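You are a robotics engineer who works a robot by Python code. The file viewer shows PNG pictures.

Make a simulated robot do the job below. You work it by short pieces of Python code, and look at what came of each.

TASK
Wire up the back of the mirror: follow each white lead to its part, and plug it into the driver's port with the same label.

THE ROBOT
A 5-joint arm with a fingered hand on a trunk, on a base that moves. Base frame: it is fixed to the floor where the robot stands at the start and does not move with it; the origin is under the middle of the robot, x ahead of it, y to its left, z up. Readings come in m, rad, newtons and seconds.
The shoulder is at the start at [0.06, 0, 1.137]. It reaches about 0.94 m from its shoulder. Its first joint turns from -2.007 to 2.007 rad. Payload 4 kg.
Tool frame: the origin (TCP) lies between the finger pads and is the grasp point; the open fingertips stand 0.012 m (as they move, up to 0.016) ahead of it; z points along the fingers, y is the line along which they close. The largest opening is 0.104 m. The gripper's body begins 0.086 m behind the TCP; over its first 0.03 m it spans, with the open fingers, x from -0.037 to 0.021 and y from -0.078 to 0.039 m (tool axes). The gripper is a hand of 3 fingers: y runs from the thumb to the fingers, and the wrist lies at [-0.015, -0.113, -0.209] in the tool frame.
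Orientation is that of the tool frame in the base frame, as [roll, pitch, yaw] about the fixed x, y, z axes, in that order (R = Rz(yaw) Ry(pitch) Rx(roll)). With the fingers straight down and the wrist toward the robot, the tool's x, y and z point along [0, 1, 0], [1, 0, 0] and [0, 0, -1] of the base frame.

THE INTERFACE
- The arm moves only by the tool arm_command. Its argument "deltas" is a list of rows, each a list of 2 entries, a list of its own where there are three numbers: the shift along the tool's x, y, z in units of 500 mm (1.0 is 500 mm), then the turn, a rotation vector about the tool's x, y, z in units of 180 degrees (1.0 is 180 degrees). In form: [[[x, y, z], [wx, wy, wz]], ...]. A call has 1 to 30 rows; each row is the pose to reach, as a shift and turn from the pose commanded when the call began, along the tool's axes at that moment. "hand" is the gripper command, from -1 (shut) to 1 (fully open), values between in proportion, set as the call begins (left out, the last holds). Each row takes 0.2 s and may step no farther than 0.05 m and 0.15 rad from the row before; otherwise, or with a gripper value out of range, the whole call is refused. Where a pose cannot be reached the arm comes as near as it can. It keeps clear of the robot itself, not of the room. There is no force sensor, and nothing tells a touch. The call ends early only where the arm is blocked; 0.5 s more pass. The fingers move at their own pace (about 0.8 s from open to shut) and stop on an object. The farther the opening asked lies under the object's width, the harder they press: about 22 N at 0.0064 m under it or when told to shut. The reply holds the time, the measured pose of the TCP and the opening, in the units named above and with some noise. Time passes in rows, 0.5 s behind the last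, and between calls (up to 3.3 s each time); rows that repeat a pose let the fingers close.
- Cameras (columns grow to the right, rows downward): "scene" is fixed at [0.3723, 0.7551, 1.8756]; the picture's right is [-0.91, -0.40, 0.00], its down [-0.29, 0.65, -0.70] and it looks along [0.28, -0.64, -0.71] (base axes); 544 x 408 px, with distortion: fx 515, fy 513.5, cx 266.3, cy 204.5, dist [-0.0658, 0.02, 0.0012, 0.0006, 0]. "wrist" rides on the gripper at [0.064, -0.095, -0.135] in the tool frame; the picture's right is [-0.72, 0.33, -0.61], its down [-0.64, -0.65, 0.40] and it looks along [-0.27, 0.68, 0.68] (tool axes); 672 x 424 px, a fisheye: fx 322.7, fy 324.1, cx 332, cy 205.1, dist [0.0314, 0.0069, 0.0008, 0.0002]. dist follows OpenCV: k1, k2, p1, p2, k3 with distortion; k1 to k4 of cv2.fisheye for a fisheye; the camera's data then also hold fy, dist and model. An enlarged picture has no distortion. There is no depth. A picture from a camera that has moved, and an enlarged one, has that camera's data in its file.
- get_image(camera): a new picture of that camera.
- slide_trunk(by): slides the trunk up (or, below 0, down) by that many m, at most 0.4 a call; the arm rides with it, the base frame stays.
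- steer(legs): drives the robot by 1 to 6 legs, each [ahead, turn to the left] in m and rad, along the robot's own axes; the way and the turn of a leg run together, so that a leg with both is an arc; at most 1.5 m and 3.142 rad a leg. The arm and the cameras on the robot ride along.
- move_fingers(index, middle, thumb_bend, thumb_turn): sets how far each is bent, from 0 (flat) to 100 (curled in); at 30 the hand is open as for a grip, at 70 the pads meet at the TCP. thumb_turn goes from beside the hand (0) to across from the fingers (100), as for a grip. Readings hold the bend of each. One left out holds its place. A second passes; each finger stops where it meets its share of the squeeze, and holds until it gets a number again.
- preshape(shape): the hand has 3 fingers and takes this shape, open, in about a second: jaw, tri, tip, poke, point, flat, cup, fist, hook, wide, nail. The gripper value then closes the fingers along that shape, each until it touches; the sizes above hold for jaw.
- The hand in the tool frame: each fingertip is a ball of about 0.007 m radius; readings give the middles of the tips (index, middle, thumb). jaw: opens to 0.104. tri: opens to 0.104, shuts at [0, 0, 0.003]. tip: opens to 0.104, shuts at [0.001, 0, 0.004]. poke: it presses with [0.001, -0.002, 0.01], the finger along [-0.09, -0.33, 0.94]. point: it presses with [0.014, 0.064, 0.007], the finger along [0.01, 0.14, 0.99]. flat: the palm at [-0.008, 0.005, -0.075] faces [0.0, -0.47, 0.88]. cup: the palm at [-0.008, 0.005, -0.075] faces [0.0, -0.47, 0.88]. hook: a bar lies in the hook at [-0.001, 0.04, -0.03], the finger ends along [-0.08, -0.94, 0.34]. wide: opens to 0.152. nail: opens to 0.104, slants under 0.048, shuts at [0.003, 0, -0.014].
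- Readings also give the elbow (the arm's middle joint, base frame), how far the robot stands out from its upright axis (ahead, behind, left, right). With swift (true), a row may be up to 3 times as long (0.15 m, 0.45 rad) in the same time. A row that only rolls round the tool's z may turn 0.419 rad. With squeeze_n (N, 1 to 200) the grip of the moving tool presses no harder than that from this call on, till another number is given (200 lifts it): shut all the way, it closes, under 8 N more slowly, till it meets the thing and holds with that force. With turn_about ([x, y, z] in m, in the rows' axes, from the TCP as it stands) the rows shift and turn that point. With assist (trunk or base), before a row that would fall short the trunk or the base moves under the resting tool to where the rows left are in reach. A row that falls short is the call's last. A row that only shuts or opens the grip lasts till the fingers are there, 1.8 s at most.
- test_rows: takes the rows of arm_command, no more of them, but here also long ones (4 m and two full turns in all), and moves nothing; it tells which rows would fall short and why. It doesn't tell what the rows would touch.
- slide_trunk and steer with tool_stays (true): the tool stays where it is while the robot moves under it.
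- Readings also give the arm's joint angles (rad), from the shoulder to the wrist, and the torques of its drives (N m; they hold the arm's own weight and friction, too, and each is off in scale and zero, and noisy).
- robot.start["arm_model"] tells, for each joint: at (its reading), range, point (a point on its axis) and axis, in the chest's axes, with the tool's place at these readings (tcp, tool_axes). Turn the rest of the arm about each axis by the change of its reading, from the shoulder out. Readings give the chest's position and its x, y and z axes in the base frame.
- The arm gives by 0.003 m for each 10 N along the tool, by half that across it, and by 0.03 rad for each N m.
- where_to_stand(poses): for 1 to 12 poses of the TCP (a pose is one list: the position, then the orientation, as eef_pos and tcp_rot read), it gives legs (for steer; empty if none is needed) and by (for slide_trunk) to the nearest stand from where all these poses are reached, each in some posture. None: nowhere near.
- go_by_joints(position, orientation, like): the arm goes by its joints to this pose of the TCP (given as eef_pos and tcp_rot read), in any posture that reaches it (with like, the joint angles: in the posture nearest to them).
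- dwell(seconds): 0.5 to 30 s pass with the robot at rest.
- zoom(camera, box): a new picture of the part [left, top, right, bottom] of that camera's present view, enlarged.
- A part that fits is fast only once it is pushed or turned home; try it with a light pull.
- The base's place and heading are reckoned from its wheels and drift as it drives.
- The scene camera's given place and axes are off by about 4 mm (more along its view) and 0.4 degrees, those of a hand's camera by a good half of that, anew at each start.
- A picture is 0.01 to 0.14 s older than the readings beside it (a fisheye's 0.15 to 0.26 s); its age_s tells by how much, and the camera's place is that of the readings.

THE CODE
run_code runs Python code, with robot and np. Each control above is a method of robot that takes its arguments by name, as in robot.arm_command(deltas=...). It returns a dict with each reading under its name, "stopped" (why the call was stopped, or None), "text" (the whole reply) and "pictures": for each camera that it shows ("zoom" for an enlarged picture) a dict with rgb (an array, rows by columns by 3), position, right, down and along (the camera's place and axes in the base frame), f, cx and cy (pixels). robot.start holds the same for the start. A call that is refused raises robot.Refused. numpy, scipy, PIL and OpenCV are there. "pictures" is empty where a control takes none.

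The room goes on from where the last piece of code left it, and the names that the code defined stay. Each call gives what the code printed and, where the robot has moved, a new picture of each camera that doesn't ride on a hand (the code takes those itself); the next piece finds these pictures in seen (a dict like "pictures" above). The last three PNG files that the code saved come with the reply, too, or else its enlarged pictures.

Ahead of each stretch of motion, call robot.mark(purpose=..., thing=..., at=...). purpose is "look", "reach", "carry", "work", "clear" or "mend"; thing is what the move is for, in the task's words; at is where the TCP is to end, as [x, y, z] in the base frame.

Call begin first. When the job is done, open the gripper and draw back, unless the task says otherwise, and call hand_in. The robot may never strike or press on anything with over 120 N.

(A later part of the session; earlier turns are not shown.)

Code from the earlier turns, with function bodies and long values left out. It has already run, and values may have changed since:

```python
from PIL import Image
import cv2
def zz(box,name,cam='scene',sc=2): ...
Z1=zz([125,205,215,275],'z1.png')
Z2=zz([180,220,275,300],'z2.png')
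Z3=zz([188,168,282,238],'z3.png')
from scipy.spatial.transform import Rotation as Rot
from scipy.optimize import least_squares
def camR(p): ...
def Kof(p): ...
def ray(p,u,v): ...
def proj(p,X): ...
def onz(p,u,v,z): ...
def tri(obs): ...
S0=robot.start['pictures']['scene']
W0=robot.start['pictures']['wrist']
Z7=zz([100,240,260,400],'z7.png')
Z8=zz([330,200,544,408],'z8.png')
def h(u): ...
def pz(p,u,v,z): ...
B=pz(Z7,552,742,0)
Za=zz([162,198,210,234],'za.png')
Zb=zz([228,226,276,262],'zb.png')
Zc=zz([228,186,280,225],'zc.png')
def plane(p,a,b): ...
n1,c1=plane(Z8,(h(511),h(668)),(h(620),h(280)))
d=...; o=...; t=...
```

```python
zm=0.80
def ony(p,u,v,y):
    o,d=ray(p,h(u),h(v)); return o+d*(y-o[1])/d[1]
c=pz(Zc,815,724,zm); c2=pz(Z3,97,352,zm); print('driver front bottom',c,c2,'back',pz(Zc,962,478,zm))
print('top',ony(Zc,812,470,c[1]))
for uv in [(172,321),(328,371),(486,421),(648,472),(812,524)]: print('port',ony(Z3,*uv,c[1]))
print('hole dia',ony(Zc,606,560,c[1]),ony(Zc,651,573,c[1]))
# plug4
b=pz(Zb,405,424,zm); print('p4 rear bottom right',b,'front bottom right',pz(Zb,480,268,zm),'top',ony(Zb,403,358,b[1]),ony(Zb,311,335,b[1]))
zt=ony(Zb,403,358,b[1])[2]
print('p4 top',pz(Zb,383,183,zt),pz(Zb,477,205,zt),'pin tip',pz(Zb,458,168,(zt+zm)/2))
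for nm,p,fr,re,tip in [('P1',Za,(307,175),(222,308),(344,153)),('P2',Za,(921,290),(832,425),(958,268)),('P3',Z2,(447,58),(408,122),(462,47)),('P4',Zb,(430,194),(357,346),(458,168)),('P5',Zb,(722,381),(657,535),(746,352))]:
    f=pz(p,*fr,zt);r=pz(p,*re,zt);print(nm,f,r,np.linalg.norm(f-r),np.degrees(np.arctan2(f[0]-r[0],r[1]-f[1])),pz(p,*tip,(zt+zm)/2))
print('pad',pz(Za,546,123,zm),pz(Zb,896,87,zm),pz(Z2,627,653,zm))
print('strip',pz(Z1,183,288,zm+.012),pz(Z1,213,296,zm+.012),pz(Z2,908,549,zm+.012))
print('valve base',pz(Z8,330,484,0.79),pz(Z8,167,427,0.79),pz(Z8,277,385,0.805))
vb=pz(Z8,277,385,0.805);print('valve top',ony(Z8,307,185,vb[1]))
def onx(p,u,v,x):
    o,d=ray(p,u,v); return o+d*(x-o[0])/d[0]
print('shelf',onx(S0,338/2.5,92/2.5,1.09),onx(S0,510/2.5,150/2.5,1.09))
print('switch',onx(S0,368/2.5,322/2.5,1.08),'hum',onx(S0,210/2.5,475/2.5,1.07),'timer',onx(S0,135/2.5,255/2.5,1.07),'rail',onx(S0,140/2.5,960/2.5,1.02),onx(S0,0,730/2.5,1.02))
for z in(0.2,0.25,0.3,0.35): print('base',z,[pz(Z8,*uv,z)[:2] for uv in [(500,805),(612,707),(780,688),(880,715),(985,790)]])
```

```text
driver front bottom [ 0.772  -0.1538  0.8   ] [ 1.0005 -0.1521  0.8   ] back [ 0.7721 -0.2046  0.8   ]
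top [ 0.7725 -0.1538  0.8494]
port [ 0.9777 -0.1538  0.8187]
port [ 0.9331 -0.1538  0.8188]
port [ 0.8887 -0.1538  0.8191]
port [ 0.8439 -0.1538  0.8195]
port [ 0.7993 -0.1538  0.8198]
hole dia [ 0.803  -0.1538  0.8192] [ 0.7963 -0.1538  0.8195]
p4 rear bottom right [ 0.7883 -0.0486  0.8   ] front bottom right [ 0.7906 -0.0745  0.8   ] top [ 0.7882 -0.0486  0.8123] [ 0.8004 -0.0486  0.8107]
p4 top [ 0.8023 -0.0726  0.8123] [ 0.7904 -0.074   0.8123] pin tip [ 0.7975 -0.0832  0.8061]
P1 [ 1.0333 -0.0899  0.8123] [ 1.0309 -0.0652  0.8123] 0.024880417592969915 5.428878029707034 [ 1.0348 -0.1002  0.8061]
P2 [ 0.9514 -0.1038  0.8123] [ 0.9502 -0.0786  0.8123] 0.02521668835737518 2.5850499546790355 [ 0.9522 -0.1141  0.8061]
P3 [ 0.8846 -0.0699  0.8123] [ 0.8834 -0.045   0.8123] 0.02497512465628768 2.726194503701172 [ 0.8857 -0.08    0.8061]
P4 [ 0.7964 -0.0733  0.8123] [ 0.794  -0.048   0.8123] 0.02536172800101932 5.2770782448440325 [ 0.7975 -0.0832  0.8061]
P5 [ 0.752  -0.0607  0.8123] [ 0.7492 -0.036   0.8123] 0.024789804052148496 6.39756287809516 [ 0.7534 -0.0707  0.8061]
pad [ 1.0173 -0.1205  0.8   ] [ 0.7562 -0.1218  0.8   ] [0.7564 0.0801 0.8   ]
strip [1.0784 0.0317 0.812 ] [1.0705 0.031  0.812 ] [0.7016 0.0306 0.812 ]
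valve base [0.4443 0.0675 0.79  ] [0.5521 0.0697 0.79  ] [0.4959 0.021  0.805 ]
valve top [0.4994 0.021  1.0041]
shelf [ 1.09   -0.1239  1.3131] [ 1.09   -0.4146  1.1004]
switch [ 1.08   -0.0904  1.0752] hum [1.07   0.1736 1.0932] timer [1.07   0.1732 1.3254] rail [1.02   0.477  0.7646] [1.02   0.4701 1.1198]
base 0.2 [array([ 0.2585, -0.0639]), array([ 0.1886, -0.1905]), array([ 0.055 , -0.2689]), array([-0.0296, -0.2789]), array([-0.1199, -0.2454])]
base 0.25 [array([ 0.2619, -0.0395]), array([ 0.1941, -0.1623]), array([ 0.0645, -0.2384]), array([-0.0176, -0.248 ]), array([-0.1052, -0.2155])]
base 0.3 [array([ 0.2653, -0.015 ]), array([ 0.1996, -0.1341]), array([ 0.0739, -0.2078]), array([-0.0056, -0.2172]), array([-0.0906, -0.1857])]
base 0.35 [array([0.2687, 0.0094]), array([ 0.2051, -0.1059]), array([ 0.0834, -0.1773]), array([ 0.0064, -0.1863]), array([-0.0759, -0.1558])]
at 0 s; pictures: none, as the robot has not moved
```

```python
AM=robot.start['arm_model']; JI=[0,1,3,5,6]
Q0=np.array(AM['at'])[JI]; PT=np.array(AM['point'])[JI]; AX=np.array(AM['axis'])[JI]; AX/=np.linalg.norm(AX,axis=1)[:,None]
RNG=np.array(AM['range'])[JI]
U_,_,V_=np.linalg.svd(np.array(AM['tool_axes']).T); RT0=U_@V_; PT0=np.array(AM['tcp'])
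def Rz(a): return Rot.from_rotvec([0,0,a]).as_matrix()
def fk(q,ch,joints=False):
    # ch=(position, R) of chest
    R=np.eye(3);t=np.zeros(3);J=[]
    for i in range(5):
        J.append(ch[0]+ch[1]@(R@PT[i]+t))
        Ri=Rot.from_rotvec(AX[i]*(q[i]-Q0[i])).as_matrix()
        t=R@(PT[i]-Ri@PT[i])+t;R=R@Ri
    p=ch[0]+ch[1]@(R@PT0+t);Rt=ch[1]@R@RT0
    return (p,Rt,np.array(J)) if joints else (p,Rt)
def chest(x,y,th,z=1.1364): return (np.array([x,y,z]),Rz(th))
def ik(res,ch,q0):
    s=least_squares(lambda q:res(*fk(q,ch)),np.clip(q0,RNG[:,0]+1e-3,RNG[:,1]-1e-3),bounds=(RNG[:,0],RNG[:,1]),xtol=1e-10,ftol=1e-12)
    return s.x,np.linalg.norm(s.fun)
def grasp_ik(P,ax,ch,q0=np.array([0,1.2,1.0,0.2,-0.6]),pt=np.array([0.003,0,0.004])):
    return ik(lambda p,R:np.r_[p+R@pt-P,0.2*R[2,1],0.2*R[:,1]@ax],ch,q0)
def port_ik(P,ax,pt,at,ch,q0):
    return ik(lambda p,R:np.r_[p+R@pt-P,0.2*(R@at-ax)],ch,q0)
zm=0.792
def resc(P,z0=0.80):
    o=S0['position']; return o+(np.array(P)-o)*(zm-o[2])/(z0-o[2])
PL={'HEATER':([1.0321,-0.0775,0.8061],5.4),'SENSOR':([0.9508,-0.0912,0.8061],2.6),'LAMP A':([0.884,-0.0575,0.8061],2.7),'CLOCK':([0.7952,-0.0607,0.8061],5.3),'LAMP B':([0.7506,-0.0484,0.8061],6.4)}
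PO={'LAMP A':0.9777,'CLOCK':0.9331,'SENSOR':0.8887,'LAMP B':0.8439,'HEATER':0.7993}
def evalstand(x,y,th,z=1.1364,mis=0):
    ch=chest(x,y,th,z);print('stand',x,y,np.degrees(th),z)
    for k,(P,yaw) in PL.items():
        P=resc(P);a=np.radians(yaw-mis);ax=np.array([np.sin(a),-np.cos(a),0]);a=np.radians(yaw);axt=np.array([np.sin(a),-np.cos(a),0])
        q,e=grasp_ik(P,ax,ch);p,R,J=fk(q,ch,True);phi=np.degrees(np.arccos(-R[2,2]))
        T=resc([PO[k],-0.1538+0.016,0.8195])
        q2,e2=port_ik(T,np.array([0,-1,0.]),np.array([0.003,0,0.004]),R.T@axt,ch,q);p2,R2,J2=fk(q2,ch,True)
        cam=np.array([0.064,-0.095,-0.135])
        print(f'{k:7s} phi {phi:5.1f} e {e:.4f} q {q.round(2)} camz {(p+R@cam)[2]-zm:.3f}| roll {np.degrees(np.arcsin(R2[2,1])):5.1f} e {e2:.4f} q {q2.round(2)} camz {(p2+R2@cam)[2]-zm:.3f}')
print(fk(Q0,chest(0,0,0)),AX[4]@RT0)
evalstand(0.33,0.42,-0.9,1.08)
evalstand(0.29,0.41,-0.9,1.05)
evalstand(0.29,0.41,-0.9,1.05,6)
evalstand(0.19,0.37,-0.7,1.05)
```

```text
(array([ 0.3084, -0.138 ,  0.6086]), array([[ 0.5536,  0.7192,  0.4199],
       [ 0.8316, -0.505 , -0.2313],
       [ 0.0457,  0.4772, -0.8776]])) [-0.      0.6018  0.7986]
stand 0.33 0.42 -51.56620156177409 1.08
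HEATER  phi  36.7 e 0.0000 q [-0.32  1.27  0.89  0.11 -0.89] camz 0.081| roll -13.6 e 0.0000 q [-0.07  0.9   1.54  0.   -1.12] camz 0.115
SENSOR  phi  38.9 e 0.0000 q [-0.25  1.08  1.3  -0.14 -0.93] camz 0.076| roll  -5.4 e 0.0000 q [-0.15  1.02  1.34 -0.05 -1.01] camz 0.098
LAMP A  phi  40.8 e 0.0000 q [-0.23  0.93  1.67 -0.37 -0.96] camz 0.071| roll   4.8 e 0.0000 q [-0.22  1.19  1.08 -0.11 -0.9 ] camz 0.077
CLOCK   phi  57.5 e 0.0000 q [-0.15  0.9   1.99 -0.88 -1.2 ] camz 0.029| roll  39.6 e 0.0032 q [-0.18  1.29  1.39 -1.16 -0.71] camz -0.023
LAMP B  phi  68.8 e 0.0000 q [-0.12  0.96  2.13 -1.23 -1.34] camz -0.001| roll  30.1 e 0.0090 q [-0.1   1.21  1.65 -1.34 -0.94] camz -0.034
stand 0.29 0.41 -51.56620156177409 1.05
HEATER  phi  33.9 e 0.0000 q [-0.36  1.39  0.55  0.36 -0.84] camz 0.088| roll -12.4 e 0.0000 q [-0.12  0.89  1.44  0.13 -1.04] camz 0.119
SENSOR  phi  35.5 e 0.0000 q [-0.29  1.1   1.13  0.05 -0.87] camz 0.084| roll  -4.9 e 0.0000 q [-0.19  1.03  1.19  0.12 -0.94] camz 0.105
LAMP A  phi  36.8 e 0.0000 q [-0.28  0.91  1.55 -0.19 -0.89] camz 0.081| roll   3.8 e 0.0000 q [-0.26  1.23  0.85  0.13 -0.84] camz 0.088
CLOCK   phi  49.8 e 0.0000 q [-0.2   0.81  1.91 -0.61 -1.1 ] camz 0.049| roll  24.4 e 0.0000 q [-0.22  1.13  1.35 -0.69 -0.79] camz 0.020
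LAMP B  phi  57.0 e 0.0000 q [-0.17  0.79  2.09 -0.86 -1.2 ] camz 0.031| roll  22.5 e 0.0000 q [-0.15  1.03  1.66 -0.95 -0.91] camz 0.006
stand 0.29 0.41 -51.56620156177409 1.05
HEATER  phi  27.4 e 0.0025 q [-0.35  1.54  0.21  0.6  -0.7 ] camz 0.101| roll -10.6 e 0.0000 q [-0.11  0.91  1.38  0.21 -0.9 ] camz 0.129
SENSOR  phi  28.1 e 0.0000 q [-0.28  1.13  1.04  0.19 -0.73] camz 0.100| roll  -4.2 e 0.0000 q [-0.19  1.06  1.1   0.24 -0.79] camz 0.119
LAMP A  phi  29.3 e 0.0000 q [-0.27  0.92  1.48 -0.05 -0.75] camz 0.098| roll   3.3 e 0.0000 q [-0.25  1.29  0.69  0.31 -0.7 ] camz 0.106
CLOCK   phi  39.1 e 0.0000 q [-0.19  0.78  1.84 -0.39 -0.93] camz 0.076| roll  16.1 e 0.0000 q [-0.22  1.09  1.26 -0.32 -0.71] camz 0.064
LAMP B  phi  44.0 e 0.0000 q [-0.16  0.73  2.03 -0.57 -1.01] camz 0.064| roll  13.0 e 0.0000 q [-0.15  0.94  1.6  -0.51 -0.82] camz 0.058
stand 0.19 0.37 -40.10704565915762 1.05
HEATER  phi  40.8 e 0.0421 q [-0.24  1.59  0.21  0.33 -0.86] camz 0.065| roll  -7.1 e 0.0000 q [-0.03  0.97  1.33  0.03 -1.04] camz 0.101
SENSOR  phi  28.8 e 0.0000 q [-0.18  1.49  0.32  0.54 -0.74] camz 0.099| roll  -4.0 e 0.0000 q [-0.09  1.28  0.67  0.46 -0.8 ] camz 0.119
LAMP A  phi  29.3 e 0.0000 q [-0.17  1.07  1.16  0.11 -0.75] camz 0.098| roll  14.4 e 0.0160 q [-0.14  1.58  0.21  0.31 -0.63] camz 0.080
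CLOCK   phi  37.7 e 0.0000 q [-0.11  0.88  1.62 -0.24 -0.91] camz 0.079| roll  14.5 e 0.0000 q [-0.12  1.27  0.87 -0.09 -0.73] camz 0.066
LAMP B  phi  41.4 e 0.0000 q [-0.09  0.8   1.83 -0.41 -0.97] camz 0.070| roll  11.2 e 0.0000 q [-0.06  1.04  1.34 -0.32 -0.83] camz 0.064
at 0 s; pictures: none, as the robot has not moved
```

```python
robot.mark(purpose='reach',thing='SENSOR plug (drive to the stand in front of the table)',at=[0.13,0.22,0.61])
r=robot.steer(legs=[[-0.12,0],[0,1.134]])
print(r['text'])
def wp(name,sc=1.6):
    p=robot.get_image(camera='wrist'); w=p['pictures']['wrist']; w['read']={k:v for k,v in p.items() if k not in('pictures','text')}
    if name: Image.fromarray(cv2.resize(w['rgb'],None,fx=sc,fy=sc,interpolation=cv2.INTER_CUBIC)).save(name)
    return w
W1=wp('w1.png'); print(W1['read'].keys())
```

```text
clock: 4.0
eef_pos: [0.1391, 0.2153, 0.6094]
tcp_rot: [2.644, -0.046, 2.094]
grip_width: 0.1035
shape: jaw
bend: [30.0, 30.0, 30.0, 97.0]
fingertips: [[0.0057, 0.0579, 0.0036], [-0.0111, 0.0588, 0.0045], [-0.0001, -0.0593, 0.0018]]
joint angles: [0.565, 1.848, 0.0, 2.108, 0.0, -1.958, 0.051]
joint torques: [-0.37, -13.68, 1.6, 4.83, 0.15, -0.88, 0.07]
elbow: [0.1755, 0.217, 1.0103]
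trunk travel left (down, up): [-0.65, 0.34]
robot x, y, heading: [-0.1237, -0.0031, 1.108]
stands out: [0.411, 0.286, 0.326, 0.326]
chest position: [-0.1218, -0.0001, 1.1367]
chest axes: [[0.445, 0.8956, 0.0], [-0.8956, 0.445, 0.0], [0.0001, 0.0, 1.0]]
dict_keys(['stopped', 'taken'])
at 4 s; pictures: scene, w1.png
```

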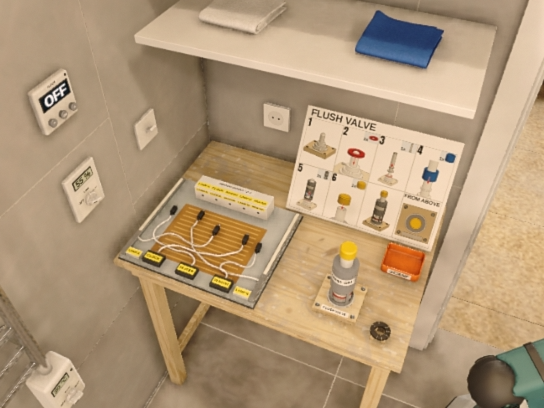

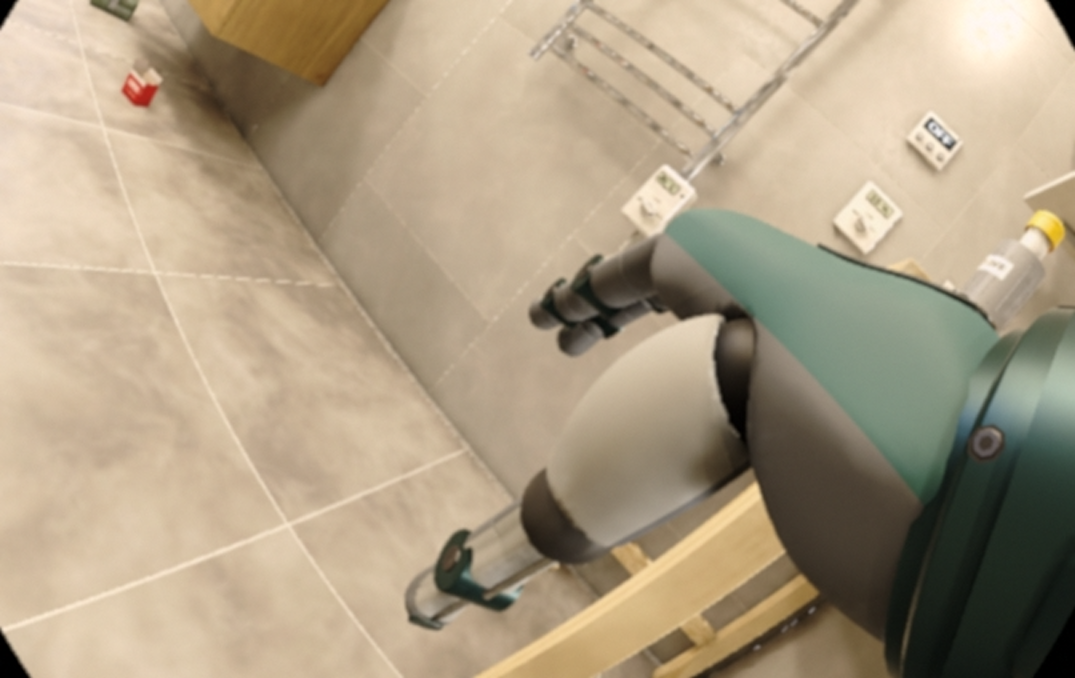

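```python
def ws(u,sc=1.6): return (u+0.5)/sc-0.5
for uv in [(140,103),(115,15),(465,452),(245,137),(0,262),(5,628),(0,0)]: print(uv,onz(W1,ws(uv[0]),ws(uv[1]),0))
S1=seen['scene']
Z9=zz([340,310,460,408],'z9.png')
print('valve top',tri([(W1,ws(1046),ws(222)),(Z8,h(307),h(185))]))
print('timer',tri([(W1,ws(936),ws(134)),(S0,138/2.5,243/2.5)]))
print('hum',tri([(W1,ws(877),ws(205)),(S0,206/2.5,447/2.5)]))
print('shelf',tri([(W1,ws(1026),ws(197)),(S0,340/2.5,103/2.5)]))
Q=np.array(r['joint angles'])[JI]
def chr_(r): return (np.array(r['chest position']),camR({'right':r['chest axes'][0],'down':r['chest axes'][1],'along':r['chest axes'][2]}))
def Rr(r): return Rot.from_euler('xyz',r['tcp_rot']).as_matrix()
p,R=fk(Q,chr_(r)); print(p-r['eef_pos'],Rot.from_matrix(R@Rr(r).T).as_rotvec())
# planes of the near leg edges seen from the wrist
for a,b in [((478,676),(752,482)),((580,676),(785,553))]:
    n,c=plane(W1,(ws(a[0]),ws(a[1])),(ws(b[0]),ws(b[1]))); print(n,c,[ (c-n[0]*x-n[2]*0.55)/n[1] for x in (0.34,0.385)])
```

```text
(140, 103) [0.7158 1.8314 0.    ]
(115, 15) [0.7813 2.7101 0.    ]
(465, 452) [1.0964 0.3855 0.    ]
(245, 137) [1.1626 1.8118 0.    ]
(0, 262) [0.1982 1.0062 0.    ]
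(5, 628) [0.0623 0.4096 0.    ]
(0, 0) [0.237  2.3792 0.    ]
z9.png {'position': array([0.3723, 0.7551, 1.8756]), 'right': array([-0.9146, -0.4043,  0.    ]), 'down': array([-0.2884,  0.6525, -0.7008]), 'along': array([ 0.2833, -0.641 , -0.7134]), 'f': 2082.4, 'cx': -275.8, 'cy': -429.1, 'age_s': 0.038} (410, 544, 3)
valve top (array([0.5003, 0.018 , 0.9998]), [0.0006, 0.0006])
timer (array([1.105 , 0.1326, 1.3061]), [0.0044, 0.0044])
hum (array([1.1075, 0.13  , 1.0828]), [0.0059, 0.0059])
shelf (array([ 1.0551, -0.0929,  1.3309]), [0.009, 0.009])
[-0.0002 -0.0001 -0.0009] [0.0003 0.0007 0.0002]
[-0.2606 -0.9654  0.0091] -0.17677402471157574 [np.float64(0.09651558569849561), np.float64(0.08436780259861786)]
[-0.4042 -0.914  -0.0344] -0.19399084882055284 [np.float64(0.041169514105997174), np.float64(0.02126689864199038)]
at 4 s; pictures: z9.png
```

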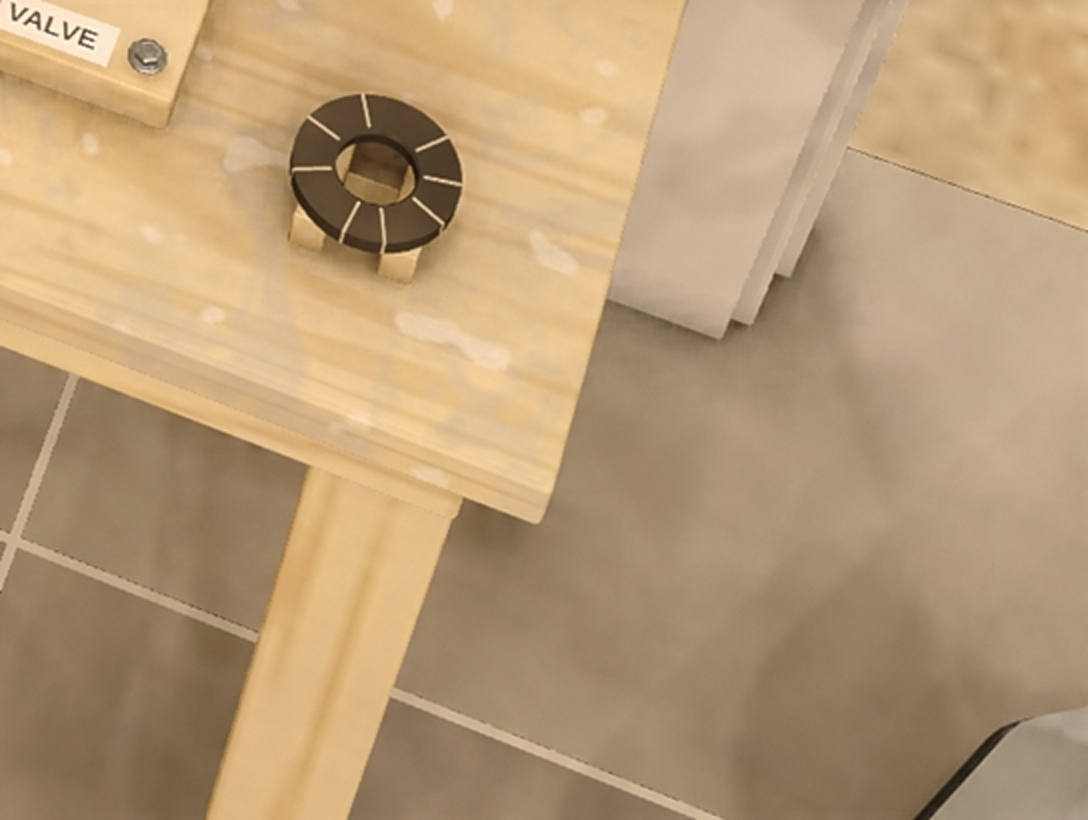

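```python
for z in(0.1,0.15,0.2,0.25):
    pts=[pz(Z9,*uv,z)[:2]-np.array([-0.1237,-0.0031]) for uv in [(915,819),(1005,725),(1020,720),(1088,708)]]
    print(z,[((Rz(-1.108)[:2,:2]@p).round(3),round(np.linalg.norm(p),3)) for p in pts])
evalstand(0.30,0.415,-1.05,1.1364,0)
evalstand(0.30,0.415,-1.05,1.1364,6)
evalstand(0.30,0.415,-1.05,1.04,3)
```

```text
0.1 [(array([-0.054, -0.273]), np.float64(0.278)), (array([-0.118, -0.273]), np.float64(0.298)), (array([-0.125, -0.27 ]), np.float64(0.298)), (array([-0.153, -0.255]), np.float64(0.297))]
0.15 [(array([-0.027, -0.268]), np.float64(0.27)), (array([-0.09 , -0.268]), np.float64(0.283)), (array([-0.096, -0.266]), np.float64(0.283)), (array([-0.123, -0.25 ]), np.float64(0.279))]
0.2 [(array([-0.001, -0.263]), np.float64(0.263)), (array([-0.061, -0.264]), np.float64(0.271)), (array([-0.068, -0.261]), np.float64(0.27)), (array([-0.093, -0.246]), np.float64(0.263))]
0.25 [(array([ 0.026, -0.259]), np.float64(0.26)), (array([-0.032, -0.259]), np.float64(0.261)), (array([-0.039, -0.256]), np.float64(0.259)), (array([-0.064, -0.242]), np.float64(0.25))]
stand 0.3 0.415 -60.160568488736445 1.1364
HEATER  phi  34.3 e 0.0010 q [-0.51  1.68  0.21  0.39 -0.85] camz 0.086| roll -12.4 e 0.0000 q [-0.26  1.06  1.39 -0.   -1.05] camz 0.119
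SENSOR  phi  35.6 e 0.0000 q [-0.44  1.28  1.05 -0.05 -0.87] camz 0.084| roll  -4.9 e 0.0000 q [-0.34  1.21  1.13  0.01 -0.95] camz 0.105
LAMP A  phi  37.0 e 0.0000 q [-0.42  1.1   1.47 -0.31 -0.9 ] camz 0.080| roll   3.9 e 0.0000 q [-0.41  1.42  0.73  0.05 -0.84] camz 0.087
CLOCK   phi  50.1 e 0.0000 q [-0.35  1.03  1.82 -0.75 -1.11] camz 0.048| roll  24.8 e 0.0000 q [-0.37  1.35  1.21 -0.77 -0.79] camz 0.018
LAMP B  phi  57.5 e 0.0000 q [-0.32  1.04  1.98 -1.01 -1.2 ] camz 0.029| roll  23.3 e 0.0000 q [-0.3   1.26  1.52 -1.05 -0.9 ] camz 0.004
stand 0.3 0.415 -60.160568488736445 1.1364
HEATER  phi  29.0 e 0.0092 q [-0.5   1.67  0.21  0.43 -0.72] camz 0.097| roll -10.1 e 0.0000 q [-0.26  1.07  1.36  0.04 -0.92] camz 0.125
SENSOR  phi  28.2 e 0.0000 q [-0.43  1.3   0.96  0.09 -0.73] camz 0.100| roll  -4.2 e 0.0000 q [-0.34  1.23  1.05  0.14 -0.8 ] camz 0.119
LAMP A  phi  29.4 e 0.0000 q [-0.42  1.1   1.41 -0.17 -0.75] camz 0.097| roll   3.4 e 0.0000 q [-0.4   1.49  0.56  0.25 -0.7 ] camz 0.106
CLOCK   phi  39.3 e 0.0000 q [-0.34  0.99  1.77 -0.53 -0.94] camz 0.075| roll  16.2 e 0.0000 q [-0.37  1.28  1.15 -0.41 -0.71] camz 0.063
LAMP B  phi  44.3 e 0.0000 q [-0.31  0.96  1.94 -0.73 -1.02] camz 0.063| roll  13.2 e 0.0000 q [-0.3   1.14  1.5  -0.63 -0.83] camz 0.057
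stand 0.3 0.415 -60.160568488736445 1.04
HEATER  phi  30.3 e 0.0000 q [-0.5   1.4   0.47  0.46 -0.77] camz 0.095| roll -11.6 e 0.0000 q [-0.26  0.88  1.41  0.2  -0.97] camz 0.125
SENSOR  phi  31.7 e 0.0000 q [-0.43  1.09  1.11  0.13 -0.8 ] camz 0.092| roll  -4.5 e 0.0000 q [-0.34  1.02  1.16  0.19 -0.87] camz 0.113
LAMP A  phi  33.0 e 0.0000 q [-0.42  0.89  1.53 -0.11 -0.82] camz 0.090| roll   3.6 e 0.0000 q [-0.41  1.23  0.8   0.22 -0.77] camz 0.097
CLOCK   phi  44.3 e 0.0000 q [-0.34  0.76  1.89 -0.48 -1.02] camz 0.063| roll  19.1 e 0.0000 q [-0.37  1.07  1.33 -0.47 -0.76] camz 0.045
LAMP B  phi  50.1 e 0.0000 q [-0.31  0.72  2.08 -0.69 -1.1 ] camz 0.048| roll  16.1 e 0.0000 q [-0.3   0.94  1.66 -0.68 -0.88] camz 0.036
at 4 s; pictures: none, as the robot has not moved
```

```python
def rows_from(poses,p0,R0):
    return [[list(map(float,R0.T@(p-p0)/0.5)),list(map(float,Rot.from_matrix(R0.T@R).as_rotvec()/np.pi))] for p,R in poses]
def resample(fn,step=0.045,ang=0.135,ease=True,N=400):
    ss=np.linspace(0,1,N+1);ps=[fn(s) for s in ss]
    d=np.r_[0,np.cumsum([max(np.linalg.norm(b[0]-a[0])/step,Rot.from_matrix(a[1].T@b[1]).magnitude()/ang) for a,b in zip(ps,ps[1:])])]
    L=d[-1]
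    n=max(1,int(np.ceil(L)))
    w=np.ones(n)
    if ease and L>1.5:
        n=int(np.ceil(L+0.9)); w=np.ones(n); w[0]=0.6;w[-1]=0.5
    t=np.cumsum(w)/w.sum()*L
    return [fn(float(np.interp(x,d,ss))) for x in t]
def sm(s): s=np.clip(s,0,1); return s*s*(3-2*s)
chS=chest(0.30,0.415,-1.05)
qh,e=ik(lambda p,R:np.r_[p-[0.80,0.07,1.03],0.2*(R[:,2]-np.array([0.1,-0.55,-0.83]))*0.3],chS,np.array([-0.4,0.8,1.6,-0.2,-0.87]));print(qh,e,fk(qh,chS,True))
ch=chr_(r)
def f(s):
    q=Q+(qh-Q)*s; q[0]=Q[0]+(qh[0]-Q[0])*(1-(1-s)**1.5); return fk(q,ch)
P=resample(f);print(len(P));print(np.array([p for p,R in P]).round(3))
p0,R0=fk(Q,ch)
rows=rows_from(P,p0,R0)
print(robot.test_rows(deltas=rows[:30])['text'])
```

```text
[-0.5181  0.2923  2.1503 -0.2077 -0.7795] 4.1985310281005606e-05 (array([0.8 , 0.07, 1.03]), array([[-0.0126,  0.9949,  0.0999],
       [ 0.8328,  0.0658, -0.5496],
       [-0.5534,  0.0763, -0.8294]]), array([[0.3299, 0.363 , 1.0365],
       [0.3299, 0.363 , 1.1365],
       [0.445 , 0.2952, 1.4507],
       [0.6663, 0.1649, 1.2032],
       [0.7139, 0.1369, 1.1601]]))
18
[[ 0.147  0.239  0.612]
 [ 0.155  0.281  0.62 ]
 [ 0.157  0.322  0.632]
 [ 0.154  0.363  0.646]
 [ 0.145  0.402  0.662]
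 [ 0.133  0.439  0.68 ]
 [ 0.117  0.473  0.701]
 [ 0.098  0.504  0.723]
 [ 0.076  0.532  0.747]
 [ 0.052  0.557  0.773]
 [ 0.027  0.578  0.801]
 [ 0.     0.594  0.831]
 [-0.026  0.607  0.862]
 [-0.051  0.615  0.896]
 [-0.075  0.619  0.932]
 [-0.095  0.618  0.97 ]
 [-0.11   0.612  1.01 ]
 [-0.113  0.607  1.03 ]]
every row is in reach
fingertips at the last pose, as now bent (base frame): [[-0.15, 0.651, 1.029], [-0.139, 0.661, 1.038], [-0.076, 0.561, 1.024]]
at 4 s; pictures: scene
```

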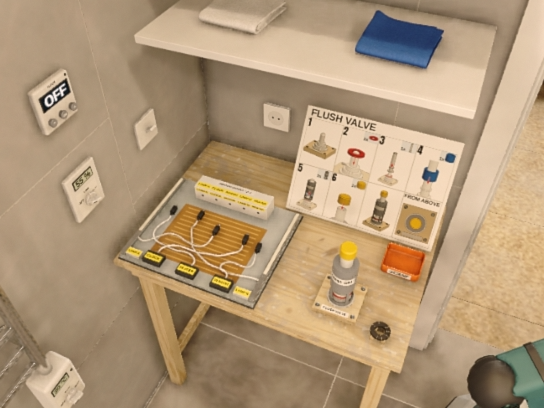

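```python
qh=np.array([-0.22,0.36,2.10,-0.22,-0.85])
print(fk(qh,chS,True))
def f(s): return fk(Q+(qh-Q)*s,ch)
P=resample(f);print(len(P),P[-1][0])
rows=rows_from(P,p0,R0)
robot.mark(purpose='reach',thing='SENSOR plug (raise the hand above table height)',at=list(map(float,P[-1][0])))
r=robot.arm_command(deltas=rows); print(r['text'])
W2=wp('w2.png')
```

```text
(array([ 0.7025, -0.0689,  1.0158]), array([[ 0.1726,  0.982 , -0.0773],
       [ 0.7894, -0.1848, -0.5854],
       [-0.5891,  0.04  , -0.8071]]), array([[0.3299, 0.363 , 1.0365],
       [0.3299, 0.363 , 1.1365],
       [0.4341, 0.2489, 1.441 ],
       [0.6045, 0.0626, 1.189 ],
       [0.6416, 0.022 , 1.1457]]))
16 [0.0571 0.6034 1.0161]
clock: 7.7
eef_pos: [0.0573, 0.6027, 1.0164]
tcp_rot: [3.09, 0.631, -2.77]
grip_width: 0.1037
shape: jaw
bend: [30.0, 30.0, 30.0, 97.0]
fingertips: [[0.0057, 0.0579, 0.0036], [-0.0111, 0.0588, 0.0045], [-0.0001, -0.0593, 0.0018]]
joint angles: [-0.218, 0.36, 0.0, 2.103, 0.0, -0.225, -0.85]
joint torques: [-0.84, -15.07, 1.49, -5.85, 0.14, -0.72, 0.12]
elbow: [-0.0572, 0.202, 1.4408]
joints allow a turn about the tool's z of: [0.0, 0.0]
trunk travel left (down, up): [-0.65, 0.34]
robot x, y, heading: [-0.1237, -0.0031, 1.108]
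stands out: [0.678, 0.286, 0.326, 0.326]
chest position: [-0.1219, -0.0, 1.1367]
chest axes: [[0.4453, 0.8954, -0.0001], [-0.8954, 0.4453, -0.0001], [0.0, 0.0002, 1.0]]
at 8 s; pictures: scene, w2.png
```

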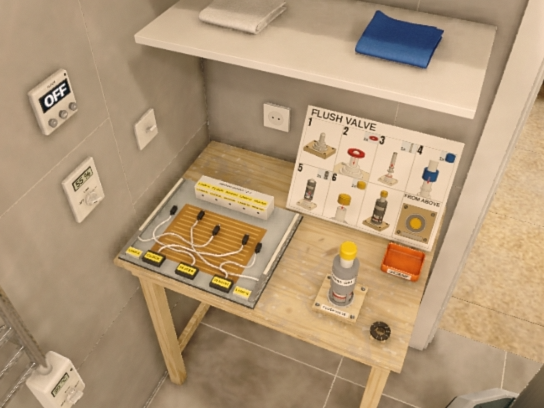

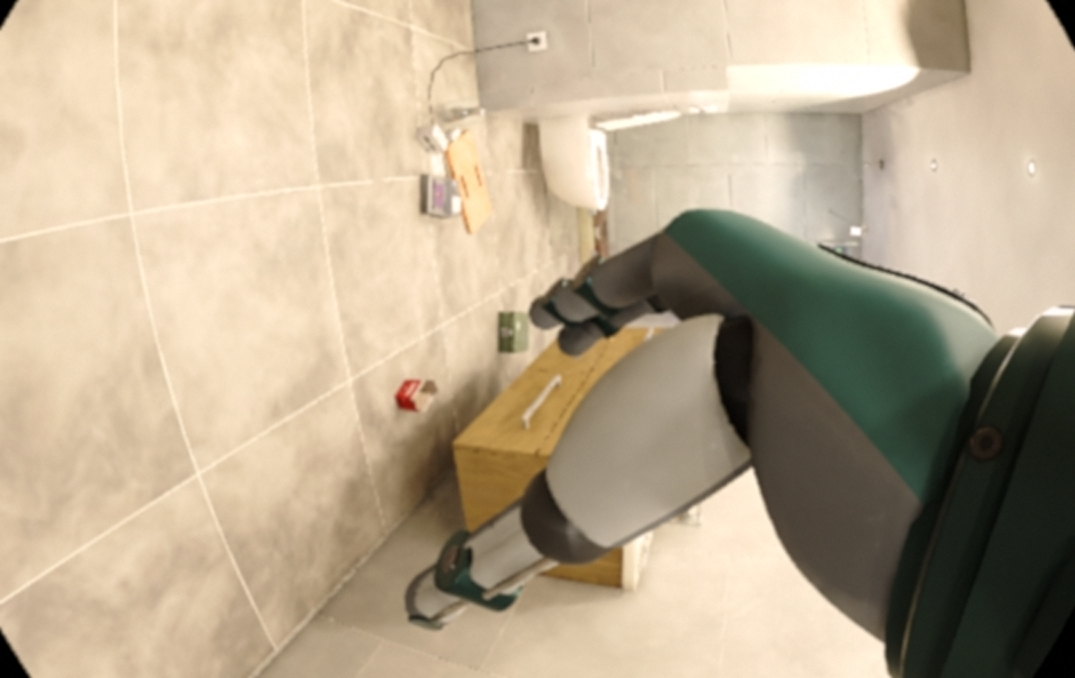

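```python
print(tri([(W1,ws(213),ws(35)),(W2,ws(455),ws(443))]))
x0,y0,t0=r['robot x, y, heading']
def legsim(legs,x,y,t,n=20):
    out=[]
    for a,b in legs:
        for i in range(n):
            t+=b/n/2;x+=a/n*np.cos(t);y+=a/n*np.sin(t);t+=b/n/2;out.append((x,y,t))
    return np.array(out)
goal=np.array([0.30,0.415,-1.05])
sol=least_squares(lambda v:legsim([[v[0],0],[v[1],v[2]]],x0,y0,t0,60)[-1]-goal,[0.44,0.29,-2.15]);print(sol.x)
tr=legsim([[sol.x[0],0],[sol.x[1],sol.x[2]]],x0,y0,t0,8)
for x,y,t in tr: print(np.round([x,y,np.degrees(t),np.hypot(x-np.clip(x,0.34,0.385),y-np.clip(y,0.05,0.10))],3),fk(qh,chest(x,y,t))[0])
```

```text
(array([0.6979, 1.5734, 0.3594]), [0.0, 0.0])
[ 0.4602  0.2673 -2.158 ]
[-0.098  0.048 63.484  0.438] [0.0819 0.6515 1.0158]
[-0.072  0.1   63.484  0.412] [0.1076 0.703  1.0158]
[-0.047  0.151 63.484  0.39 ] [0.1332 0.7545 1.0158]
[-0.021  0.203 63.484  0.375] [0.1589 0.8059 1.0158]
[ 0.005  0.254 63.484  0.369] [0.1846 0.8574 1.0158]
[ 0.03   0.306 63.484  0.372] [0.2103 0.9089 1.0158]
[ 0.056  0.357 63.484  0.383] [0.236  0.9604 1.0158]
[ 0.082  0.409 63.484  0.402] [0.2616 1.0118 1.0158]
[ 0.101  0.436 48.028  0.413] [0.4347 0.9697 1.0158]
[ 0.126  0.458 32.573  0.417] [0.5902 0.883  1.0158]
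[ 0.156  0.472 17.117  0.415] [0.717  0.7579 1.0158]
[0.189 0.477 1.662 0.406] [0.8059 0.6036 1.0158]
[  0.223   0.474 -13.794   0.392] [0.8505 0.4312 1.0158]
[  0.254   0.462 -29.249   0.372] [0.8475 0.2531 1.0158]
[  0.28    0.441 -44.705   0.347] [0.7972 0.0823 1.0158]
[  0.301   0.415 -60.161   0.317] [ 0.7031 -0.0689  1.0158]
at 8 s; pictures: none, as the robot has not moved
```

```python
goal=np.array([0.282,0.448,-1.02])
sol=least_squares(lambda v:legsim([[v[0],0],[v[1],v[2]]],x0,y0,t0,60)[-1]-goal,[0.44,0.29,-2.15]);print(sol.x)
robot.mark(purpose='reach',thing='SENSOR plug (drive to the stand in front of the table)',at=list(map(float,fk(qh,chest(*goal))[0])))
r=robot.steer(legs=[[float(sol.x[0]),0],[float(sol.x[1]),float(sol.x[2])]]); print(r['text'])
W3=wp('w3.png')
```

```text
[ 0.495  0.225 -2.128]
clock: 15.7
eef_pos: [0.7213, -0.0053, 1.0154]
tcp_rot: [3.089, 0.629, 1.409]
grip_width: 0.1037
shape: jaw
bend: [30.0, 30.0, 30.0, 97.0]
fingertips: [[0.0057, 0.0579, 0.0036], [-0.0111, 0.0588, 0.0045], [-0.0001, -0.0593, 0.0018]]
joint angles: [-0.22, 0.36, 0.0, 2.103, 0.0, -0.225, -0.848]
joint torques: [-0.02, -15.16, 1.31, -5.68, 0.18, -0.79, 0.03]
elbow: [0.4309, 0.2924, 1.4434]
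trunk travel left (down, up): [-0.65, 0.34]
robot x, y, heading: [0.2906, 0.4513, -0.994]
stands out: [0.677, 0.286, 0.326, 0.326]
chest position: [0.2918, 0.454, 1.1369]
chest axes: [[0.547, -0.8372, 0.0003], [0.8372, 0.547, -0.0002], [0.0, 0.0004, 1.0]]
cut short: leg 2
at 16 s; pictures: scene, w3.png
```

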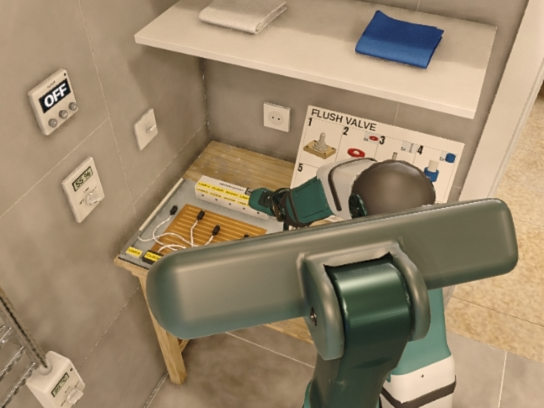

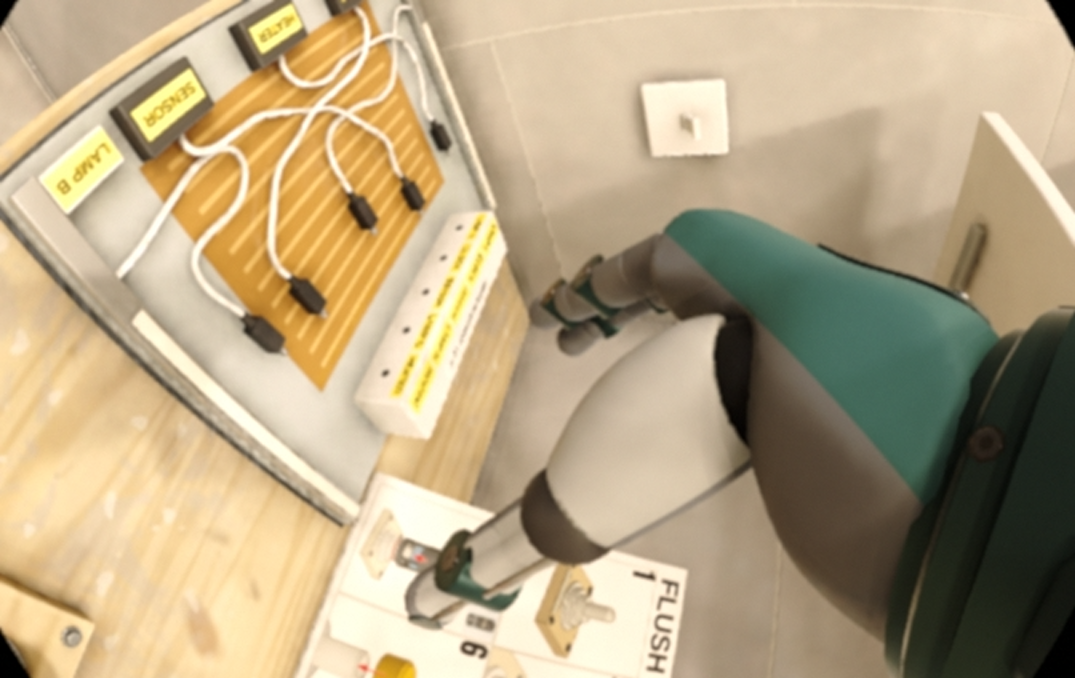

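```python
print(r['stopped'])
r3=r
A1=zz([100,100,330,285],'a1.png','wrist')
A2=zz([210,120,330,280],'a2.png','wrist')
A3=zz([0,0,280,190],'a3.png','wrist')
```

```text
None
a1.png {'position': array([0.6404, 0.1379, 1.0818]), 'right': array([ 0.2572, -0.2544,  0.9323]), 'down': array([-0.7462, -0.6654,  0.0243]), 'along': array([ 0.6141, -0.7019, -0.3608]), 'f': 762.4, 'cx': 676.6, 'cy': 374.3, 'age_s': 0.218} (672, 672, 3)
a2.png {'position': array([0.6404, 0.1379, 1.0818]), 'right': array([ 0.2572, -0.2544,  0.9323]), 'down': array([-0.7462, -0.6654,  0.0243]), 'along': array([ 0.6141, -0.7019, -0.3608]), 'f': 1276.9, 'cx': 597.7, 'cy': 358.1, 'age_s': 0.218} (672, 672, 3)
a3.png {'position': array([0.6404, 0.1379, 1.0818]), 'right': array([ 0.2572, -0.2544,  0.9323]), 'down': array([-0.7462, -0.6654,  0.0243]), 'along': array([ 0.6141, -0.7019, -0.3608]), 'f': 320.4, 'cx': 686.9, 'cy': 686.9, 'age_s': 0.218} (672, 672, 3)
at 16 s; pictures: a1.png, a2.png, a3.png
```

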